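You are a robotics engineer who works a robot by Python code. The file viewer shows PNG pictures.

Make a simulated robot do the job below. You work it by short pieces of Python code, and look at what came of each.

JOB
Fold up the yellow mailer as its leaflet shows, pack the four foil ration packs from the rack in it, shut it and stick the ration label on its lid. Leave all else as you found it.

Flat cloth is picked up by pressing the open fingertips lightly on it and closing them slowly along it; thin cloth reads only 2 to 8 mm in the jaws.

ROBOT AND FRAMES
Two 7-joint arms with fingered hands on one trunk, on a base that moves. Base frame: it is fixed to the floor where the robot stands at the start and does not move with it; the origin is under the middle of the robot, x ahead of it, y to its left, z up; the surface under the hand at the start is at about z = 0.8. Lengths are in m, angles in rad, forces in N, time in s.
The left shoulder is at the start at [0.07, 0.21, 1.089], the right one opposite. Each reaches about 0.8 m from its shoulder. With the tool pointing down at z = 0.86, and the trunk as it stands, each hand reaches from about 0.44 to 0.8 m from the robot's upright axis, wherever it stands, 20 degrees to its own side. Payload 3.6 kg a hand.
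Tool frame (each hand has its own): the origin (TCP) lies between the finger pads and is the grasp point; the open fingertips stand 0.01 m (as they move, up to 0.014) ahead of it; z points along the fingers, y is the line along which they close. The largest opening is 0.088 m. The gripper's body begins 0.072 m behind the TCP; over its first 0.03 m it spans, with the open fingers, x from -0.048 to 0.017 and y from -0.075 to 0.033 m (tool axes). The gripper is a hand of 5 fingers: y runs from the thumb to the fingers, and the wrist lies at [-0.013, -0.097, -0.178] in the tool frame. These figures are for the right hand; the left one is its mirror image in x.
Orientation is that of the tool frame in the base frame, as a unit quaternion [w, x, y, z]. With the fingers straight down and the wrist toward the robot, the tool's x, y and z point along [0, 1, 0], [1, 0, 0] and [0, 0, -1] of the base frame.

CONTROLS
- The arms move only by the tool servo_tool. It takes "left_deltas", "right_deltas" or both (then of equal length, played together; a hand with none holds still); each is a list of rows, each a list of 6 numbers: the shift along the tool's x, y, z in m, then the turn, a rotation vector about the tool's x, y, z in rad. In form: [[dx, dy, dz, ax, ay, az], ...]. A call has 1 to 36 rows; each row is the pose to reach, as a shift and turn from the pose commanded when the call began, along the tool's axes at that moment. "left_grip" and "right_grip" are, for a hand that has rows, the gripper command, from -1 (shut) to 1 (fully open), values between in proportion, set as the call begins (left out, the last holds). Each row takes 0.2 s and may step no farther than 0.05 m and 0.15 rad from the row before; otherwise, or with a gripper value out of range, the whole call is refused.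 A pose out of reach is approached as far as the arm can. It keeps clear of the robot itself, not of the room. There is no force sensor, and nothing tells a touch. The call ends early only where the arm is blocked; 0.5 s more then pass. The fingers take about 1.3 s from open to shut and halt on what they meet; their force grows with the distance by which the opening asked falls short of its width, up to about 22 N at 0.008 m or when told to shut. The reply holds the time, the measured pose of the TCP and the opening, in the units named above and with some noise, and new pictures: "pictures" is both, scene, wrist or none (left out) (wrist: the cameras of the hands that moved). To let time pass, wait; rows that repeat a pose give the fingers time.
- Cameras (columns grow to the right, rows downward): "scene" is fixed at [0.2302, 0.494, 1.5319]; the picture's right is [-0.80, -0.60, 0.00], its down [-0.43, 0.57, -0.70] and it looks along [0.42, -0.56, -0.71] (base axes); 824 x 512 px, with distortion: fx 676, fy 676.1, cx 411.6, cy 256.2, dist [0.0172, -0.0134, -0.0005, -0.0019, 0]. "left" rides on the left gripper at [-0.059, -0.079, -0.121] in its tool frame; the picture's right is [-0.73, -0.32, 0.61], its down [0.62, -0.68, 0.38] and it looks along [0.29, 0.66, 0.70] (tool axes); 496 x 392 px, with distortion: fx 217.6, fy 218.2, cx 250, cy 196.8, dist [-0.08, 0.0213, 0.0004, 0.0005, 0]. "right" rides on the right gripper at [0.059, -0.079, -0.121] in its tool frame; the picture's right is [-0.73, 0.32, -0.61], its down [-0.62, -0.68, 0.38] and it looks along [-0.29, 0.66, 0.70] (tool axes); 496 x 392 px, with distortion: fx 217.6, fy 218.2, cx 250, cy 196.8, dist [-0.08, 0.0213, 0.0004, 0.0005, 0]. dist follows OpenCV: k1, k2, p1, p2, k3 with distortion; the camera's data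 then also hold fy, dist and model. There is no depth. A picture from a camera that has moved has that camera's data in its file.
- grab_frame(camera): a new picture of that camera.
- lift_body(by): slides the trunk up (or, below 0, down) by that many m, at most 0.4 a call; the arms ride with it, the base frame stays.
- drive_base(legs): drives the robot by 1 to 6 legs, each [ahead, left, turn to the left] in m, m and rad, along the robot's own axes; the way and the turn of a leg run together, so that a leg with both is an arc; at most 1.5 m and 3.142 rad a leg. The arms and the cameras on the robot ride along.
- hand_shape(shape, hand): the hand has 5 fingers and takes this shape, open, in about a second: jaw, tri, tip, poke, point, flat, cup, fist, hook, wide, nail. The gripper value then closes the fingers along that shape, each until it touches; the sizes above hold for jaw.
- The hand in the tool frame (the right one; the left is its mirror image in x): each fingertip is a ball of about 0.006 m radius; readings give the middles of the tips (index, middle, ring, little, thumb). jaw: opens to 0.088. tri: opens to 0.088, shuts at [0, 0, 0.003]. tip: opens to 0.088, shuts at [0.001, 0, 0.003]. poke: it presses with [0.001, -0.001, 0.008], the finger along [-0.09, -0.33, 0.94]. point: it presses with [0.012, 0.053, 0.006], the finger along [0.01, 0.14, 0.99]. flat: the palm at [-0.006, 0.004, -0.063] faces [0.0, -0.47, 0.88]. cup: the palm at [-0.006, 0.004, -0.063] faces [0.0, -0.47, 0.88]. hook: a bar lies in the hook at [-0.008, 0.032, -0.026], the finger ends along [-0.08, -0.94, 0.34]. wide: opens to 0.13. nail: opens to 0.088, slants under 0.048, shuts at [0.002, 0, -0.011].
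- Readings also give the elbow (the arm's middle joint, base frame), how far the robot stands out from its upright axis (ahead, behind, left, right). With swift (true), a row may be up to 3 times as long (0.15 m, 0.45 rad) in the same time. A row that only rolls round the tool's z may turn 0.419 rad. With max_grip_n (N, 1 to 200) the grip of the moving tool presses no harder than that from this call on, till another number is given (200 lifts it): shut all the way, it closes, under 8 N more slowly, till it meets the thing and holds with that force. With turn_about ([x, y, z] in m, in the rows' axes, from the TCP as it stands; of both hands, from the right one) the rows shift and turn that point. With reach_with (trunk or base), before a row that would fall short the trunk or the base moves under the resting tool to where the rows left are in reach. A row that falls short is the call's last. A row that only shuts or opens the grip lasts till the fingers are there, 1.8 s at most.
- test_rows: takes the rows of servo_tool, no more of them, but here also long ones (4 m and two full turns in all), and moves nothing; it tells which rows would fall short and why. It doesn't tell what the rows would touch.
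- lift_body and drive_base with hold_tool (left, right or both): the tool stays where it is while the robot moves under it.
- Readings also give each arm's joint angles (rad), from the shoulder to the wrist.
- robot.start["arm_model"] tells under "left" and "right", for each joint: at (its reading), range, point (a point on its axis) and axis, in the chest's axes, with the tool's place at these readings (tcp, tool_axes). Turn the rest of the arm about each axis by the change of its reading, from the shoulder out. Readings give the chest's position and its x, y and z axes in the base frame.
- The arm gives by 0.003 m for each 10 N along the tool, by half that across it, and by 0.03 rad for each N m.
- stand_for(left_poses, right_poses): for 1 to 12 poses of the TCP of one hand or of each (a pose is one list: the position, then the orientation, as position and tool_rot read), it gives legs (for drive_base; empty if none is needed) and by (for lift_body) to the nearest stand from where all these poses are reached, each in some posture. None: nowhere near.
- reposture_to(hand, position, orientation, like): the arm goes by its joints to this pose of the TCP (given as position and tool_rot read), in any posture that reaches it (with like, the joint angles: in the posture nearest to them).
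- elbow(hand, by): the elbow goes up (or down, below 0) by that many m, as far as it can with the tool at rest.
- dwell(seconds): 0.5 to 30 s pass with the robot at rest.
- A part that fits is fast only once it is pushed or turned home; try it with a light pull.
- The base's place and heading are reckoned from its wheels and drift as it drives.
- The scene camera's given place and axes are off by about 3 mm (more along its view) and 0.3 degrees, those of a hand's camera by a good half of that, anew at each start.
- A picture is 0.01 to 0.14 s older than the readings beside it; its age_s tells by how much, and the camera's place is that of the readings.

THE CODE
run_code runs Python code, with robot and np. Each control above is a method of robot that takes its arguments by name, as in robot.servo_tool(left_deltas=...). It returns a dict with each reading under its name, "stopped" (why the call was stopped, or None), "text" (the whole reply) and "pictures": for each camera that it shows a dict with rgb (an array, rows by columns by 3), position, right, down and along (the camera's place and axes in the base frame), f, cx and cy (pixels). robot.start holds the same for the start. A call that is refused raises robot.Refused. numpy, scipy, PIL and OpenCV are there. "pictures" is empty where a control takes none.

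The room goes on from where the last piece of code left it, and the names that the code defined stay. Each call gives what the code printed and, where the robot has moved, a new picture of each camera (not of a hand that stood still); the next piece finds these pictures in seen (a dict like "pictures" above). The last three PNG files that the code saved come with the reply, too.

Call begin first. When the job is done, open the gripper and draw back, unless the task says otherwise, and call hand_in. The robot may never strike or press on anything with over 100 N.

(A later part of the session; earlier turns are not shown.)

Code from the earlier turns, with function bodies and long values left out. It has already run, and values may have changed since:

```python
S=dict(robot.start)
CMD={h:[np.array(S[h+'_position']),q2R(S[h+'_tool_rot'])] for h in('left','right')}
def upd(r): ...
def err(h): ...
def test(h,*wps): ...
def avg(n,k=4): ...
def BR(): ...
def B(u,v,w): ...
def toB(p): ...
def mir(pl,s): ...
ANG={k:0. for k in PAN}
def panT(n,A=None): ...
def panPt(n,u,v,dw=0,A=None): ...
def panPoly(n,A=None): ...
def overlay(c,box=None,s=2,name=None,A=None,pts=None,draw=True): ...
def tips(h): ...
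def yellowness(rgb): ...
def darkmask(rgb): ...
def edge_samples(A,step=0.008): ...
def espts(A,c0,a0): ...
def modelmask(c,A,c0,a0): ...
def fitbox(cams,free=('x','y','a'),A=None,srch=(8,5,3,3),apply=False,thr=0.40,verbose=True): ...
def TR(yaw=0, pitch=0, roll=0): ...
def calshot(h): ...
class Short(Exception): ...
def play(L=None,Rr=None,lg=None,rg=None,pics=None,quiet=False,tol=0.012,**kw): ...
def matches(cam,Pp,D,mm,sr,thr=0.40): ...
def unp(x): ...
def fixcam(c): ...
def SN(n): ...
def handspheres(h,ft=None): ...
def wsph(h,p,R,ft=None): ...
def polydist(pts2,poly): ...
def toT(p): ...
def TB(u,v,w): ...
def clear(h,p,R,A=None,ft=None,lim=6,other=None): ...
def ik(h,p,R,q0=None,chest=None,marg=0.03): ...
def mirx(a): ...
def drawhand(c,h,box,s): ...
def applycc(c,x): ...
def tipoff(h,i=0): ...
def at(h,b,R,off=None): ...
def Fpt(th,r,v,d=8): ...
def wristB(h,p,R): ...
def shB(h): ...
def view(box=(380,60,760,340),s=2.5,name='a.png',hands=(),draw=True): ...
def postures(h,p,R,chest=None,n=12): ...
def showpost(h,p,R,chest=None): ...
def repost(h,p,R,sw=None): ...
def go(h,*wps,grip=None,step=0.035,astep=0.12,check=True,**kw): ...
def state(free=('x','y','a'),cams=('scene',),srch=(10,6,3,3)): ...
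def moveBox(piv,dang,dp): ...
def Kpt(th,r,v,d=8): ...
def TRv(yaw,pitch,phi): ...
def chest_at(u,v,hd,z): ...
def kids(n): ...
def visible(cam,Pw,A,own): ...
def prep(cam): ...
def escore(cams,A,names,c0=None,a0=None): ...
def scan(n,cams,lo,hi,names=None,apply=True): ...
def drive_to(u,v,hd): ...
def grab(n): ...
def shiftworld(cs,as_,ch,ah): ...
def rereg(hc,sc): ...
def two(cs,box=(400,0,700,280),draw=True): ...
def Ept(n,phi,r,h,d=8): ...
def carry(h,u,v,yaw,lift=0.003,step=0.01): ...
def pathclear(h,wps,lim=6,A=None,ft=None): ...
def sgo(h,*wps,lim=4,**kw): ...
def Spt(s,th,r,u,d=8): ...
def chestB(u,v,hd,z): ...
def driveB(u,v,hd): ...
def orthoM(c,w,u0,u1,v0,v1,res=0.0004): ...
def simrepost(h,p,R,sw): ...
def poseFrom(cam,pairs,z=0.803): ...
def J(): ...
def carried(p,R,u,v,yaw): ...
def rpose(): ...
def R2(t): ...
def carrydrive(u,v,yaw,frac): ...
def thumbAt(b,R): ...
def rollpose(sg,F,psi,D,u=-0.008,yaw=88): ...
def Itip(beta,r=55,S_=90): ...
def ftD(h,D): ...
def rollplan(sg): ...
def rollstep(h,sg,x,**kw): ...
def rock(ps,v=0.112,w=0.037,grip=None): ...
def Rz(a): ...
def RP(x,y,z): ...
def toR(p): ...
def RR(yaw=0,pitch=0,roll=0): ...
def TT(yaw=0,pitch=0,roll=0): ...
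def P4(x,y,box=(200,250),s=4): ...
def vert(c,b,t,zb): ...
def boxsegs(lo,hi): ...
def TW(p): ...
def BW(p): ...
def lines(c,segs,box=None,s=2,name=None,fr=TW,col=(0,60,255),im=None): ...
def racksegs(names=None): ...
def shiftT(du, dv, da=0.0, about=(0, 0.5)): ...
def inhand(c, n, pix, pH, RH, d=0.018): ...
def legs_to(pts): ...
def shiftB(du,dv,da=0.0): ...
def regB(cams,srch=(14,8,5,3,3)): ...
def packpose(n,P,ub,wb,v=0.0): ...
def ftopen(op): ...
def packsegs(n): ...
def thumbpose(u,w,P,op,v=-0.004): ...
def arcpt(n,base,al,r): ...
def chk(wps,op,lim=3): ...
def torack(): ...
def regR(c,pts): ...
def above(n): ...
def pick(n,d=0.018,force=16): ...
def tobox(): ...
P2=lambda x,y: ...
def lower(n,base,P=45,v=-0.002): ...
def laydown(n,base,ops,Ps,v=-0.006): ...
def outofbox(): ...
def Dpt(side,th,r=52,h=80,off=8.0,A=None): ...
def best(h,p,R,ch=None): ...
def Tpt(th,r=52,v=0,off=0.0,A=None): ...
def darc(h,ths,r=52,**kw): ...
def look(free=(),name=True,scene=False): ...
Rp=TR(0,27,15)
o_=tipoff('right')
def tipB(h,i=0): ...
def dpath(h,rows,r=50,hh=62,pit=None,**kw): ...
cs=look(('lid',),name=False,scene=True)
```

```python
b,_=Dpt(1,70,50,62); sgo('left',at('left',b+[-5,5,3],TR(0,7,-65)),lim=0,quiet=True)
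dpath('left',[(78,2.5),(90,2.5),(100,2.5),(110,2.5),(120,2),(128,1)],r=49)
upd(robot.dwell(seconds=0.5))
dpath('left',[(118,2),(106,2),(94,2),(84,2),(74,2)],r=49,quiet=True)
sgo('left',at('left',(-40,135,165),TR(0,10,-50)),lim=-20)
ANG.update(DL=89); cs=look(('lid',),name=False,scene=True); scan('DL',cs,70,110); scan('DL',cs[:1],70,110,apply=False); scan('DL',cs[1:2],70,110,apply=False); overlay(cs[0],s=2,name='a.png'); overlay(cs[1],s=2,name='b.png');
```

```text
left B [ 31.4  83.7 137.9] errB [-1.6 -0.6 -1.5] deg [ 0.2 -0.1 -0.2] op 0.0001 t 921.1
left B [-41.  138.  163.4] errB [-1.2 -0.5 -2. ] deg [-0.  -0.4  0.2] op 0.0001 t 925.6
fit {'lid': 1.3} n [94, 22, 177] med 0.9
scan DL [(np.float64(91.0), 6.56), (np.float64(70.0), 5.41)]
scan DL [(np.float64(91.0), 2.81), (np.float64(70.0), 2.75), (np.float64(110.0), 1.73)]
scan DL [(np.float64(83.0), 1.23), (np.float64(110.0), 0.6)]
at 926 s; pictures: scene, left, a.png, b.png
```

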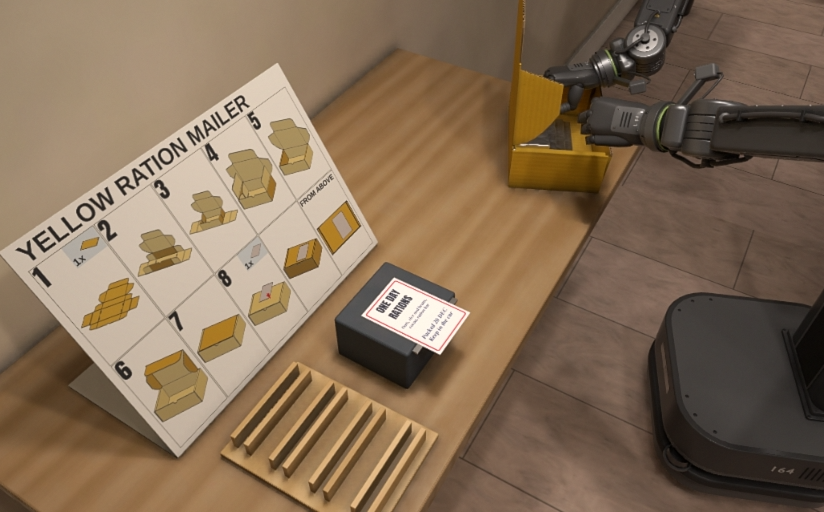

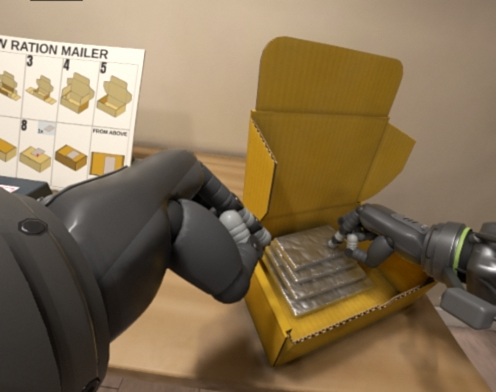

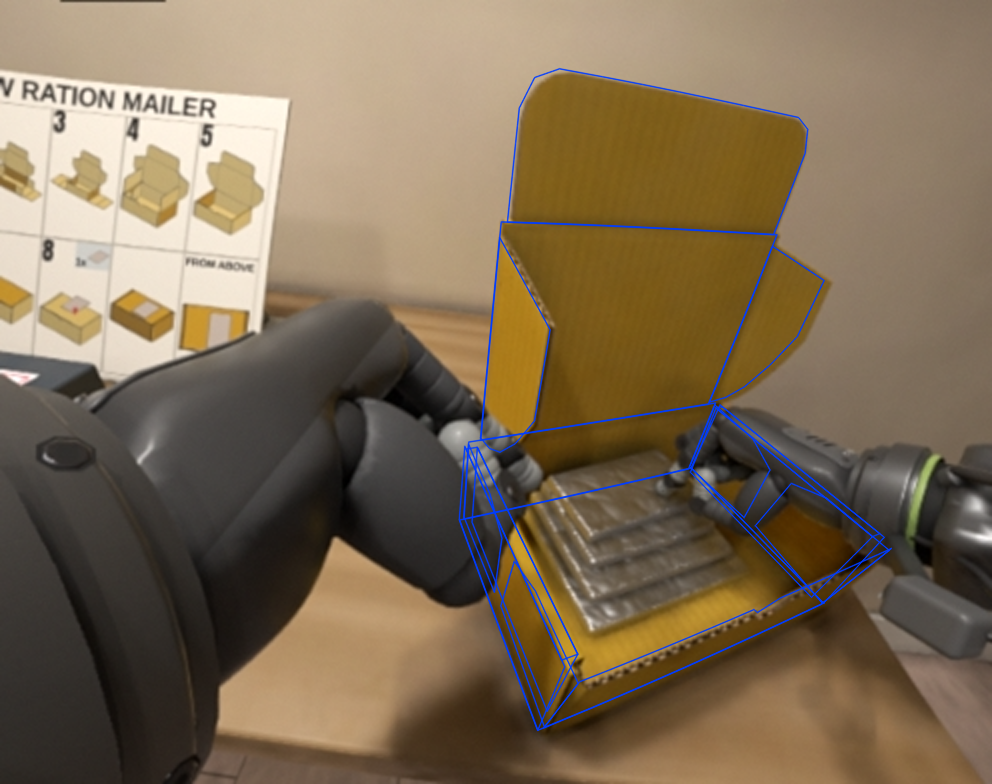

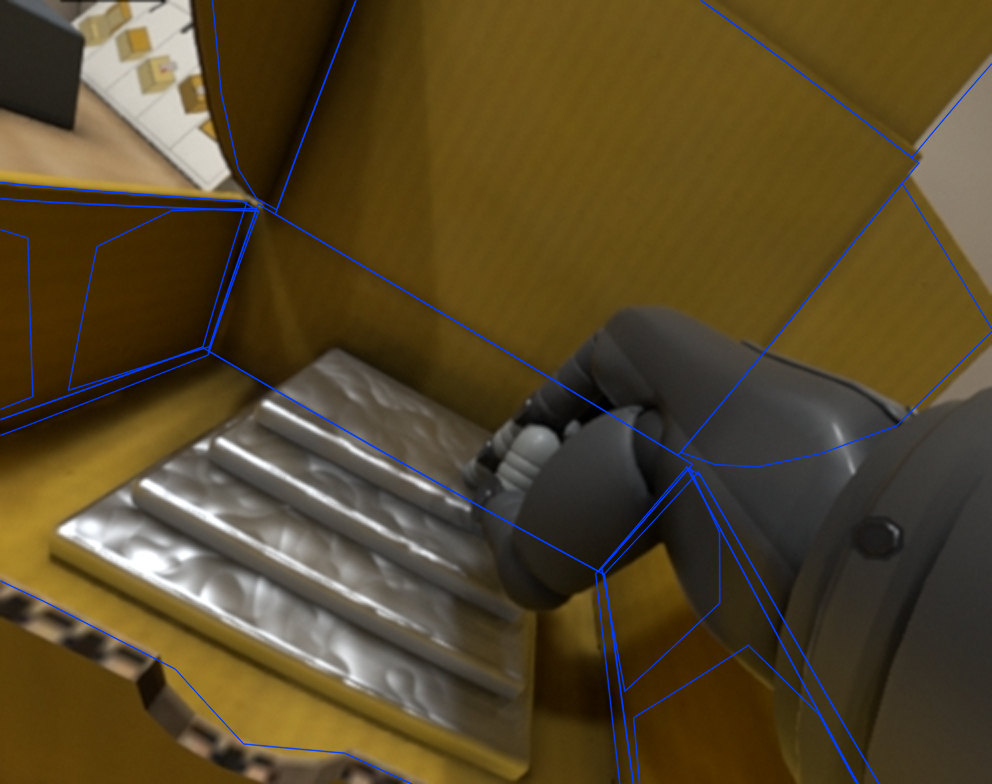

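```python
ANG['DL']=89
go('right',at('right',(24,-25,60),Rp,o_),step=0.008,quiet=True)
sgo('right',at('right',(0,-45,125),Rp),at('right',(-10,-170,150),TR(0,12,50)),lim=3); J()
RpL=TR(0,27,-6)
sgo('left',at('left',(-45,70,160),TR(0,20,-25)),at('left',(-10,20,125),RpL),at('left',(24,15,54),RpL),lim=3); J()
cs=look(('x','y','a','lid','DR'),scene=True); scan('DL',cs,70,110,apply=False)
```

```text
right B [ -14.2 -173.4  148.3] errB [-2.  -0.9 -2.4] deg [-0.1 -0.2  0.1] op 0.0 t 929.7
qL [1.442, 1.035, -2.058, 1.902, 2.454, 0.278, -0.08] qR [1.03, 1.03, -1.508, 1.613, -0.342, 0.122, 2.491]
TEST left hand would fall short: row 1, 2, 3 (row 1: joint 3, 5 at its end (1 is at the shoulder); short by 0.017 m and 0.122 rad; another posture of the arm reaches the last pose; with reach_with the robot looks for a place from which the rows are in reach)
left fingertips at the last pose, as now bent (base frame): [[0.635, -0.437,
Traceback (most recent call last):
  File "code161", line 6, in <module>
    sgo('left',at('left',(-45,70,160),TR(0,20,-25)),at('left',(-10,20,125),RpL),at('left',(24,15,54),RpL),lim=3); J()
    ~~~^^^^^^^^^^^^^^^^^^^^^^^^^^^^^^^^^^^^^^^^^^^^^^^^^^^^^^^^^^^^^^^^^^^^^^^^^^^^^^^^^^^^^^^^^^^^^^^^^^^^^^^^^
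  File "code54", line 10, in sgo
    return go(h,*wps,**kw)
  File "code27", line 26, in go
    if not t.startswith('every row'): print('TEST',t[:330]); raise Short()
                                                             ^^^^^^^^^^^^^
Short
at 930 s; pictures: scene, right
```

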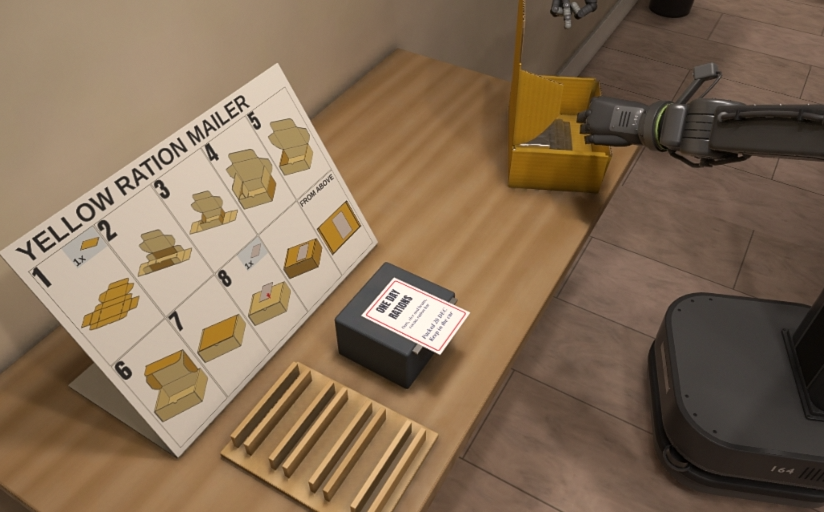

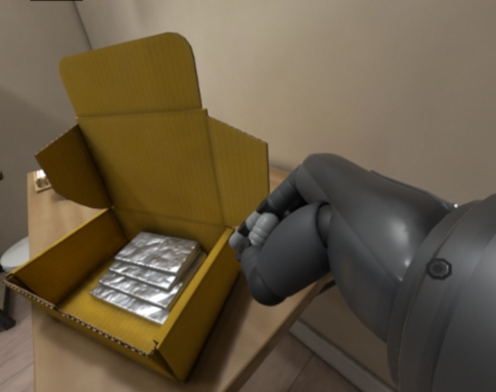

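```python
print(toB(S['left_elbow']))
for x in postures('left',*CMD['left']): print(x[0],round(x[1],2),x[3].round(2))
r=upd(robot.elbow(hand='left',by=-0.15)); print(r['stopped'],toB(S['left_elbow']),err('left')); J()
```

```text
[-0.3136  0.476   0.404 ]
20 0.41 [ 0.13  0.3  -0.02  1.9   0.95 -1.    0.36]
40 0.61 [ 0.17  0.58 -0.25  1.9   1.01 -0.76  0.57]
60 0.61 [ 0.31  0.83 -0.56  1.9   0.99 -0.51  0.83]
80 0.61 [ 0.64  1.03 -1.04  1.9   0.74 -0.29  1.31]
100 0.46 [ 1.2   1.08 -1.74  1.9  -0.27 -0.2   2.54]
120 -0.4 [ 1.67  0.95 -2.36  1.9  -0.9  -0.38  3.41]
140 -0.75 [ 1.9   0.72 -2.74  1.9  -1.02 -0.62  3.75]
None [-0.3242  0.4823  0.3789] (array([ 0.0018, -0.0005, -0.0033]), array([ 0.0374, -0.0299, -0.1399]))
qL [1.265, 1.073, -1.824, 1.908, 2.756, 0.223, -0.459] qR [1.042, 1.035, -1.517, 1.621, -0.34, 0.119, 2.496]
at 931 s; pictures: scene
```

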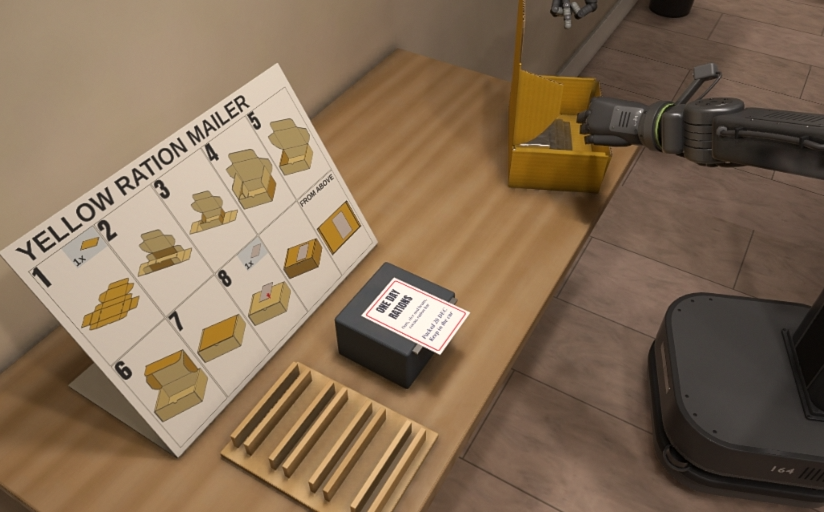

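```python
sgo('left',at('left',(-10,190,165),TR(0,3,-66))); J()
sgo('left',at('left',(50,215,160),TR(0,0,-68))); J()
```

```text
left B [ -8.3 192.3 163. ] errB [ 1.4 -1.2 -1.4] deg [-0.  -0.1  0.2] op 0.0001 t 932.1
qL [0.665, 1.028, -1.042, 1.574, 2.588, -0.325, -0.284] qR [1.028, 1.03, -1.506, 1.614, -0.34, 0.12, 2.489]
left B [ 50.5 218.5 156.2] errB [ 0.3  0.  -3. ] deg [ 0.1  0.1 -0.1] op 0.0001 t 933.7
qL [0.73, 0.838, -0.915, 1.192, 2.438, -0.606, -0.185] qR [1.026, 1.03, -1.503, 1.614, -0.34, 0.12, 2.487]
at 934 s; pictures: scene, left
```

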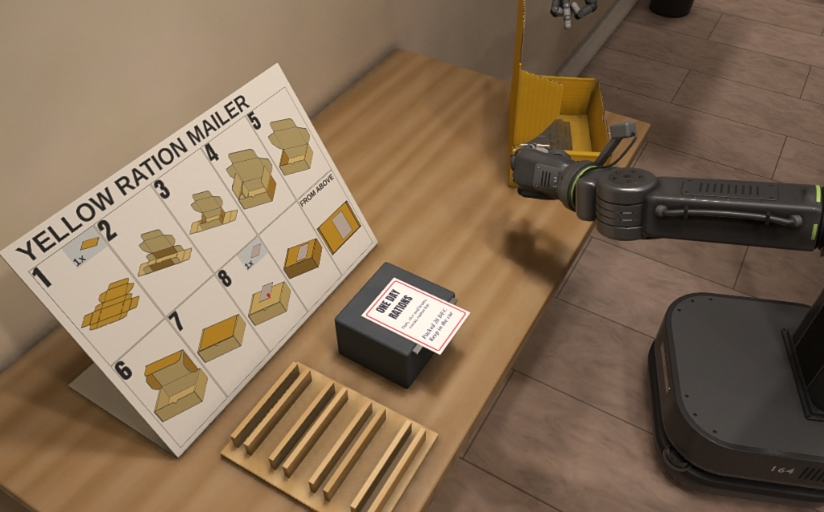

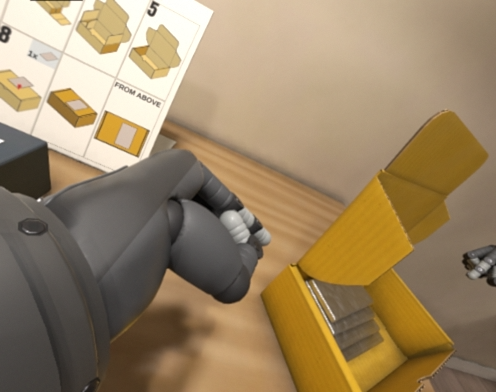

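```python
sgo('left',at('left',(30,215,170),TR(0,0,-45)),at('left',(-30,200,185),TR(0,5,-25))); J()
sgo('left',at('left',(-55,90,165),TR(0,18,-10)),at('left',(-25,20,130),RpL),at('left',(24,15,56),RpL),lim=3); J()
cs=look(('x','y','a','lid','DR'),scene=True); scan('DL',cs,70,110,apply=False)
```

```text
left B [-30.5 203.1 185. ] errB [-0.6  0.  -1.8] deg [0.  0.1 0.1] op 0.0001 t 935.7
qL [1.255, 1.154, -1.559, 1.99, 0.794, -0.653, 1.349] qR [1.021, 1.028, -1.497, 1.609, -0.34, 0.124, 2.484]
left B [22.9 17.5 55.9] errB [-0.   0.2 -2.6] deg [0.  0.  0.1] op 0.0001 t 938.6
qL [1.002, 0.356, -1.684, 1.478, -0.187, -1.103, 1.84] qR [1.026, 1.031, -1.504, 1.616, -0.34, 0.12, 2.487]
fit {'x': 1.3, 'y': -2.1, 'a': 0.5, 'lid': 1.4, 'DR': 11.6} n [40, 41, 201] med 0.6
scan DL [(np.float64(87.0), 7.83)]
at 939 s; pictures: scene, left, a.png, b.png
```

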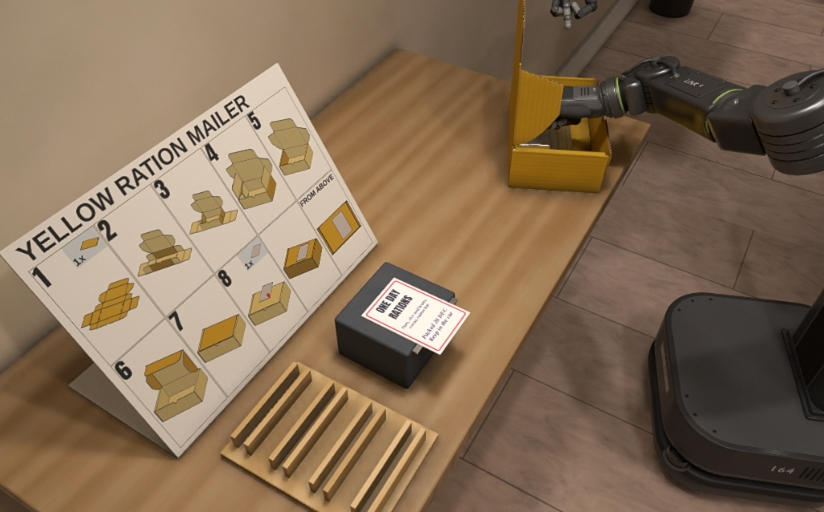

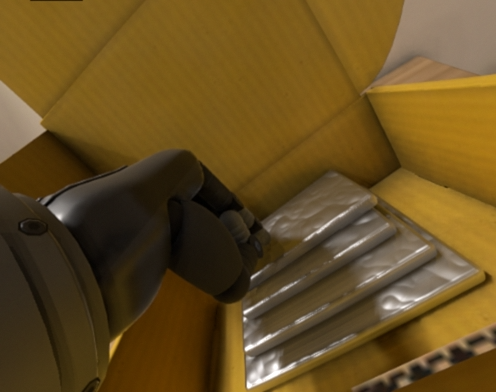

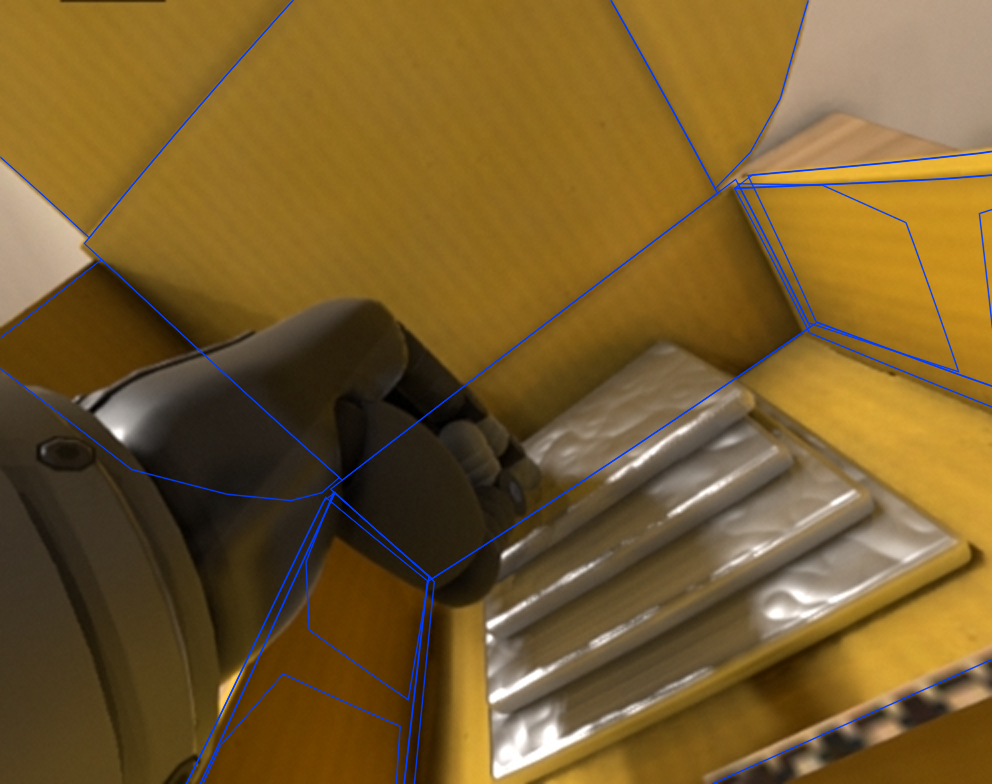

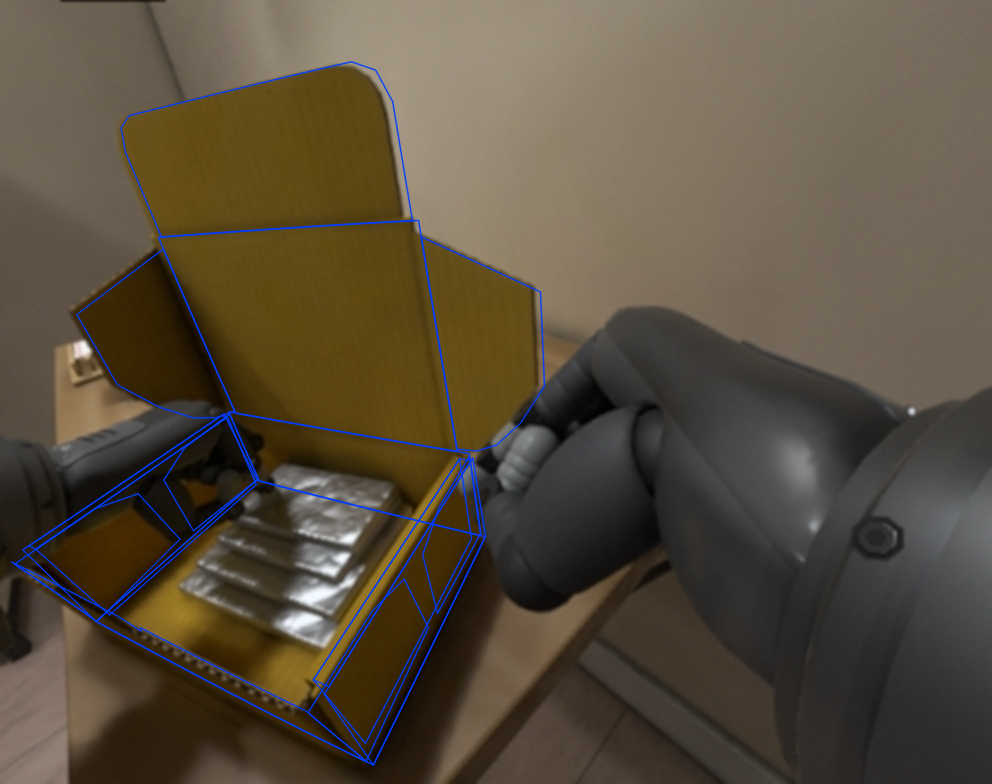

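```python
ANG['DL']=88; ANG['DR']=9
o_=tipoff('left')
for w in(47,43,40):
    go('left',at('left',(26,15,w),RpL,o_),step=0.004,quiet=True); print(w,tipB('left').round(1),(err('left')[0]*1e3).round(1))
R0=TR(0,0,65); b0,_=Dpt(-1,5,50,62); print(b0)
W=[at('right',(30,-215,150),TR(0,5,58)),at('right',(104,-203,142),R0),at('right',(98,-160,b0[2]),R0),at('right',b0+[4,0,0],R0)]
print(test('right',*W)[:300])
sgo('right',*W,lim=1); J()
cs=look()
```

```text
47 [26.2 15.4 46.2] [-0.   0.4 -0.8]
43 [26.6 15.6 46.4] [-0.8  0.3  2.7]
40 [26.4 15.1 46.2] [-0.7 -0.2  5.5]
[  82.1288 -155.007   138.8738]
right hand would fall short: row 2 (row 2: the arm is stretched; short by 0.006 m and 0.017 rad; another posture of the arm reaches the last pose; with reach_with the robot looks for a place from which the rows are in reach)
right fingertips at the last pose, as now bent (base frame): [[0.777, -0.55
TEST right hand would fall short: row 2 (row 2: the arm is stretched; short by 0.006 m and 0.017 rad; another posture of the arm reaches the last pose; with reach_with the robot looks for a place from which the rows are in reach)
right fingertips at the last pose, as now bent (base frame): [[0.777, -0.554, 0.938], [0.795, -0.591, 0.9
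Traceback (most recent call last):
  File "code165", line 9, in <module>
    sgo('right',*W,lim=1); J()
    ~~~^^^^^^^^^^^^^^^^^^
  File "code54", line 10, in sgo
    return go(h,*wps,**kw)
  File "code27", line 26, in go
    if not t.startswith('every row'): print('TEST',t[:330]); raise Short()
                                                             ^^^^^^^^^^^^^
Short
at 941 s; pictures: scene, left
```

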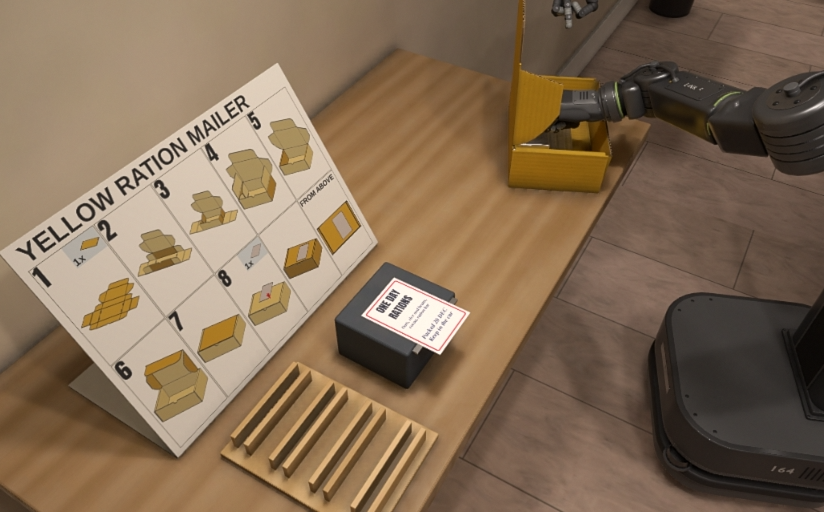

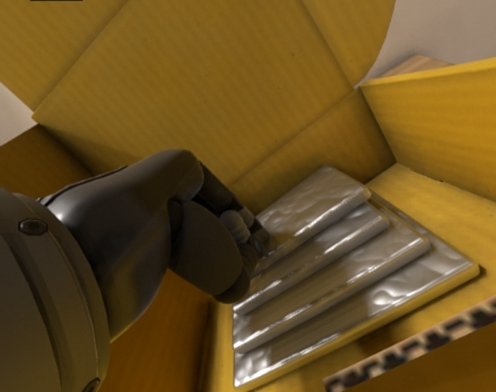

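```python
for pit,roll,uu in[(0,65,94),(4,65,94),(6,60,95),(8,65,94)]:
    R0=TR(0,pit,roll)
    W=[at('right',(30,-205,150),TR(0,6,58)),at('right',(uu,-192,141),R0),at('right',(uu-3,-160,b0[2]),R0),at('right',b0+[4,0,0],R0)]
    print(pit,roll,test('right',*W)[:150],pathclear('right',W,3))
```

```text
0 65 every row is in reach
right fingertips at the last pose, as now bent (base frame): [[0.777, -0.554, 0.938], [0.795, -0.591, 0.947], [0.799, -0.603, 0. {}
4 65 every row is in reach
right fingertips at the last pose, as now bent (base frame): [[0.777, -0.554, 0.938], [0.794, -0.591, 0.947], [0.799, -0.603, 0. {}
6 60 every row is in reach
right fingertips at the last pose, as now bent (base frame): [[0.777, -0.554, 0.938], [0.793, -0.591, 0.951], [0.798, -0.603, 0. {}
8 65 every row is in reach
right fingertips at the last pose, as now bent (base frame): [[0.777, -0.554, 0.938], [0.794, -0.591, 0.947], [0.799, -0.603, 0. {}
at 941 s; pictures: scene
```

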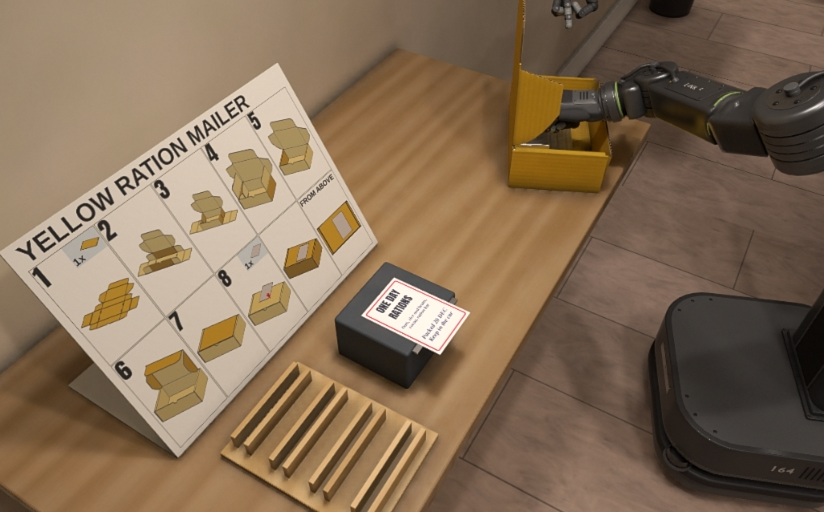

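```python
R0=TR(0,3,65); uu=94
W=[at('right',(30,-205,150),TR(0,6,58)),at('right',(uu,-192,141),R0),at('right',(uu-3,-160,b0[2]),R0),at('right',b0+[4,0,0],R0)]
sgo('right',*W,lim=1,step=0.02); J()
cs=look()
```

```text
right B [  85.6 -158.   136.7] errB [-1.4  0.  -1.4] deg [ 0.1 -0.1 -0. ] op 0.0 t 944.5
qL [0.979, 0.332, -1.681, 1.424, -0.22, -1.079, 1.861] qR [1.04, 0.555, -1.354, 0.74, -0.295, 0.689, 2.608]
at 945 s; pictures: scene, right, a.png, b.png
```

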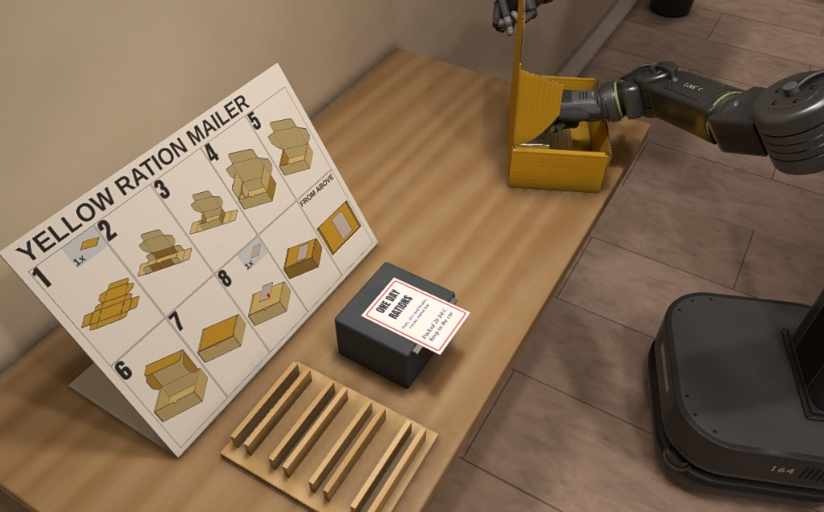

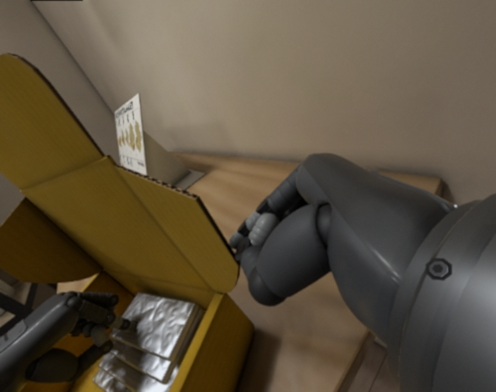

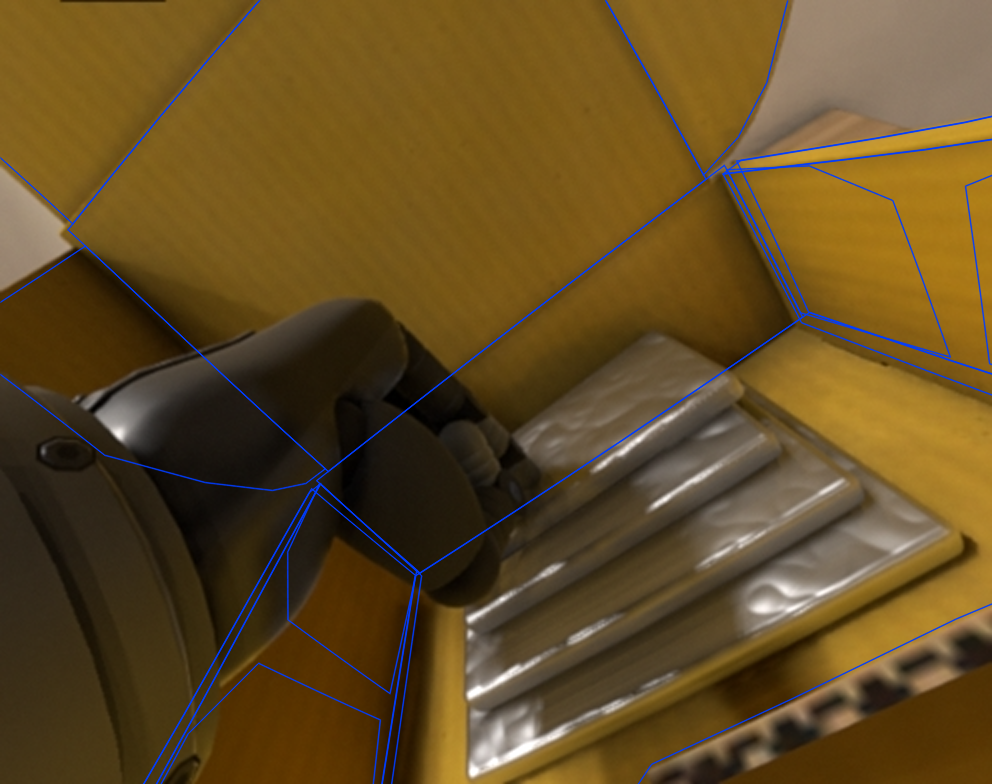

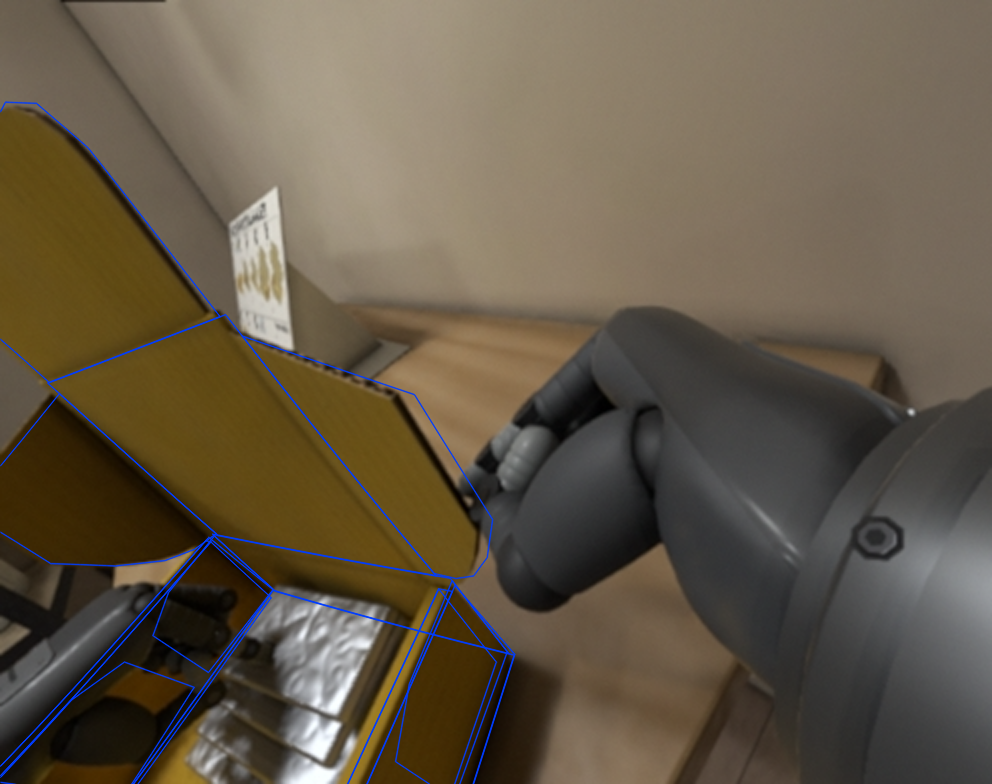

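```python
dpath('right',[(7,1.5),(14,5),(22,9),(30,13),(38,16),(46,18),(54,17)],r=47); J()
ANG.update(DR=54,lid=17); cs=look(('lid',),name=False,scene=True); scan('DR',cs[:2],25,85); overlay(cs[1],s=2,name='s.png')
if abs(ANG['lid']-17)<5 and abs(ANG['DR']-54)<12:
    dpath('right',[(62,15),(70,12.5),(78,10),(88,8),(96,6)],r=47); J()
    ANG.update(DR=96,lid=6); cs=look(('lid',),name=False,scene=True); scan('DR',cs[:2],70,125); overlay(cs[0],s=2,name='a.png'); overlay(cs[1],s=2,name='b.png');
```

```text
right B [  29.8 -143.2  125.8] errB [-0.6 -1.6 -1.9] deg [0.1 0.  0.2] op 0.0 t 948.0
qL [0.979, 0.333, -1.681, 1.424, -0.22, -1.079, 1.859] qR [0.894, 0.745, -1.293, 1.161, -0.272, 0.476, 2.525]
fit {'lid': 15.8} n [23, 17, 175] med 0.53
scan DR [(np.float64(49.0), 3.05), (np.float64(39.0), 2.81), (np.float64(67.0), 2.62)]
right B [  24.9 -111.6  133.1] errB [-1.3  0.  -1.5] deg [ 0.2  0.  -0. ] op 0.0 t 950.7
qL [0.981, 0.333, -1.679, 1.424, -0.22, -1.079, 1.859] qR [0.84, 0.726, -1.234, 1.251, -0.271, 0.382, 2.438]
fit {'lid': 6.8} n [22, 23, 184] med 0.58
scan DR [(np.float64(98.0), 2.05), (np.float64(113.0), 2.03), (np.float64(81.0), 1.36)]
at 951 s; pictures: scene, right, s.png, a.png, b.png
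```

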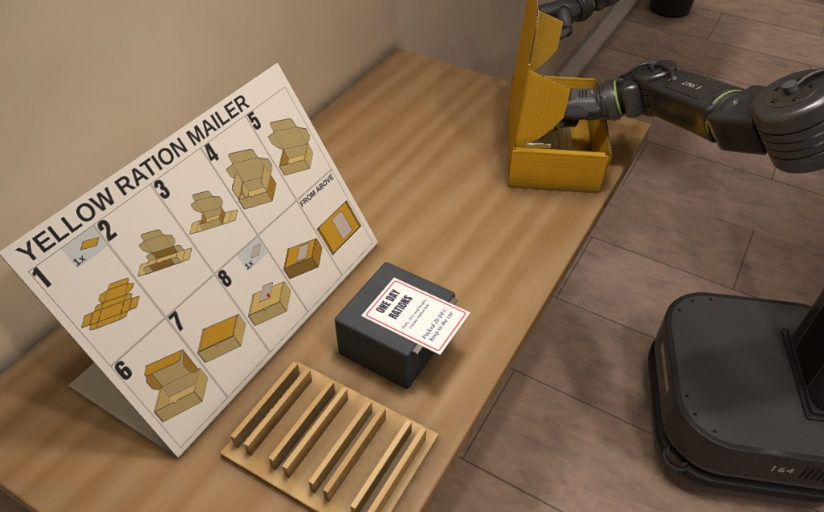

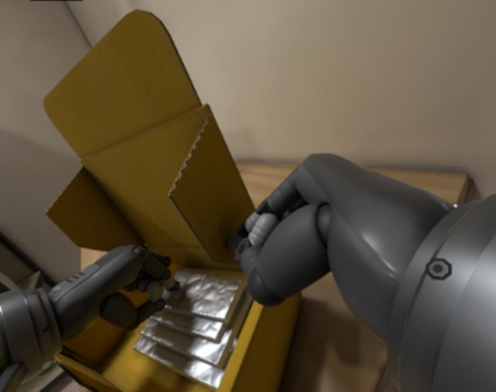

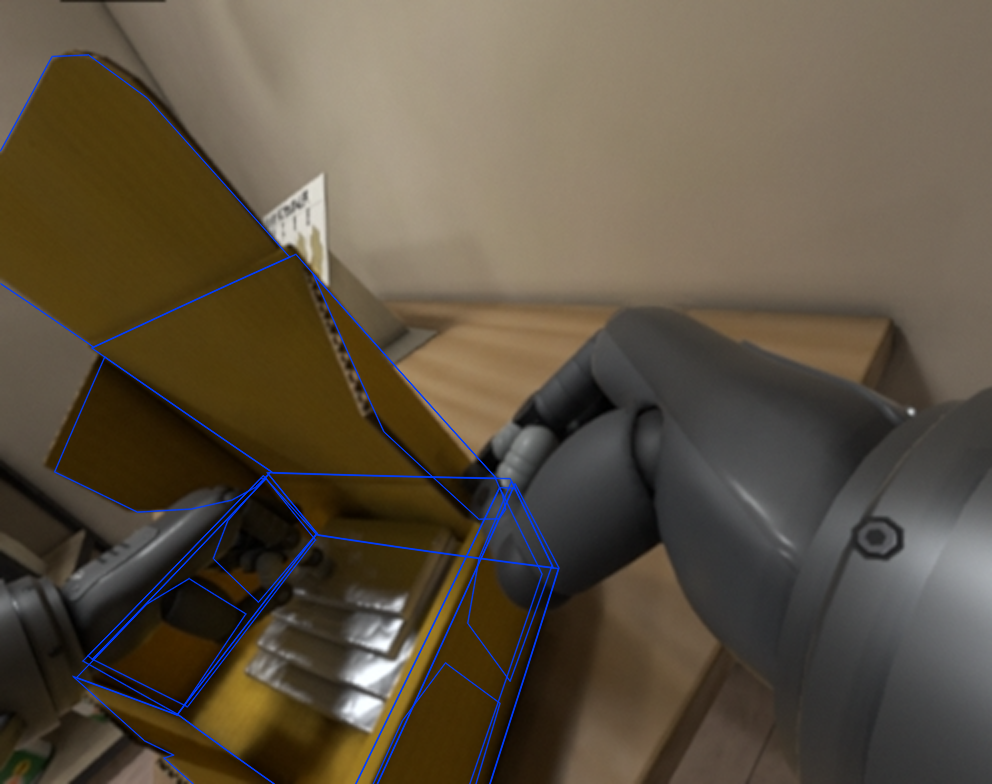

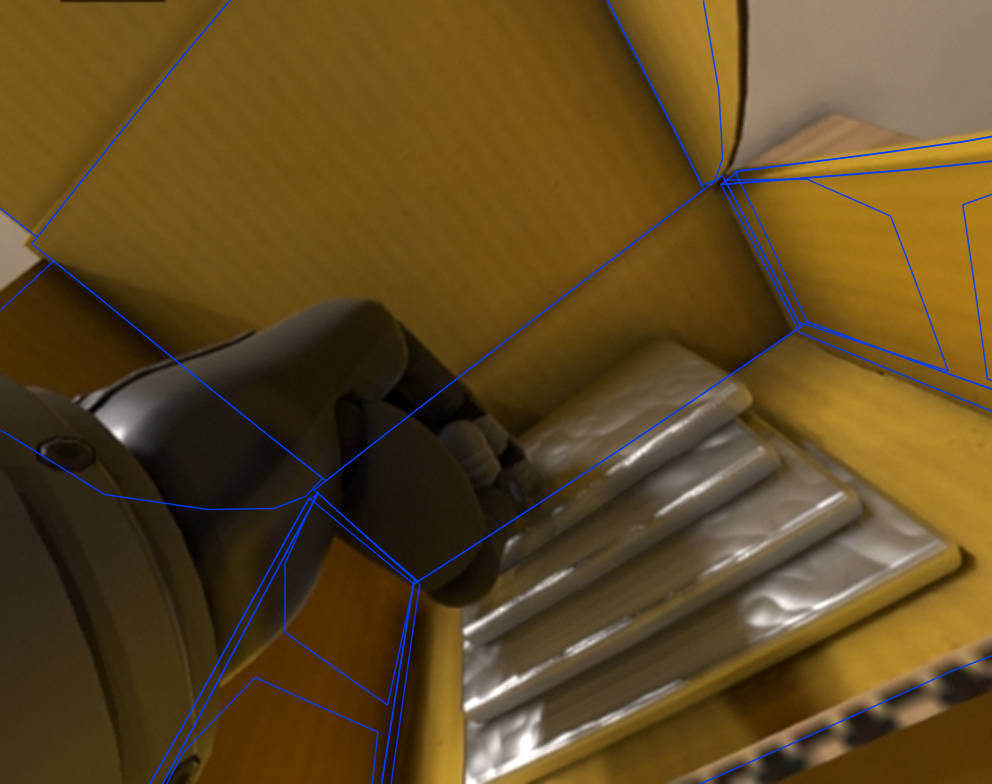

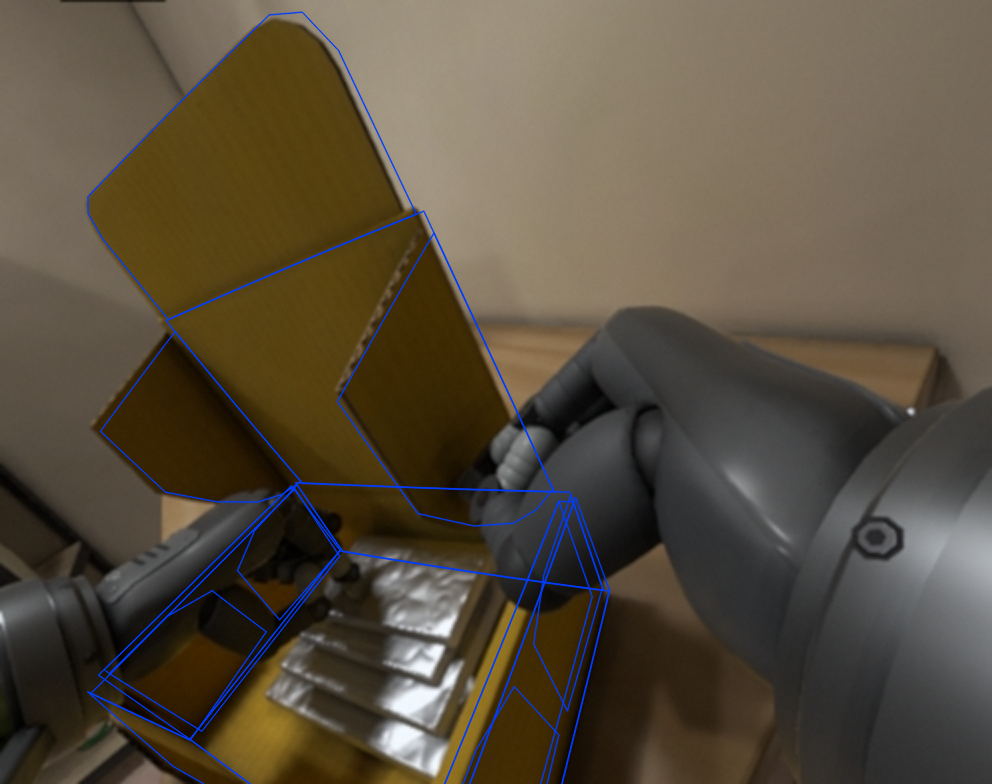

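```python
dpath('right',[(104,5),(112,4),(121,3),(130,2)],r=47); upd(robot.dwell(seconds=0.5))
dpath('right',[(118,2),(106,2),(94,2),(84,2),(72,2)],r=47,quiet=True)
sgo('right',at('right',(-50,-135,165),TR(0,10,60)),lim=-20); J()
ANG.update(DR=88,lid=2); cs=look(('lid',),name=False,scene=True); scan('DR',cs[:1],70,110,apply=False); scan('DR',cs[1:2],70,110); overlay(cs[0],s=2,name='a.png'); overlay(cs[1],s=2,name='b.png');
```

```text
130 {'DR/f1': 1}
right B [ 38.3 -85.6 137.7] errB [-0.5 -2.6 -1.1] deg [-0.3  0.   0.1] op 0.0 t 953.5
right B [ -49.2 -139.6  163.4] errB [ 0.5 -1.2 -1.5] deg [-0.2  0.1 -0.2] op 0.0 t 957.7
qL [0.981, 0.33, -1.679, 1.421, -0.216, -1.075, 1.859] qR [0.834, 1.045, -1.311, 1.712, -0.271, 0.164, 2.468]
fit {'lid': 2.5} n [28, 44, 183] med 0.59
scan DR [(np.float64(90.0), 1.5), (np.float64(110.0), 0.79)]
scan DR [(np.float64(92.0), 2.04), (np.float64(70.0), 1.11)]
at 958 s; pictures: scene, right, a.png, b.png
```

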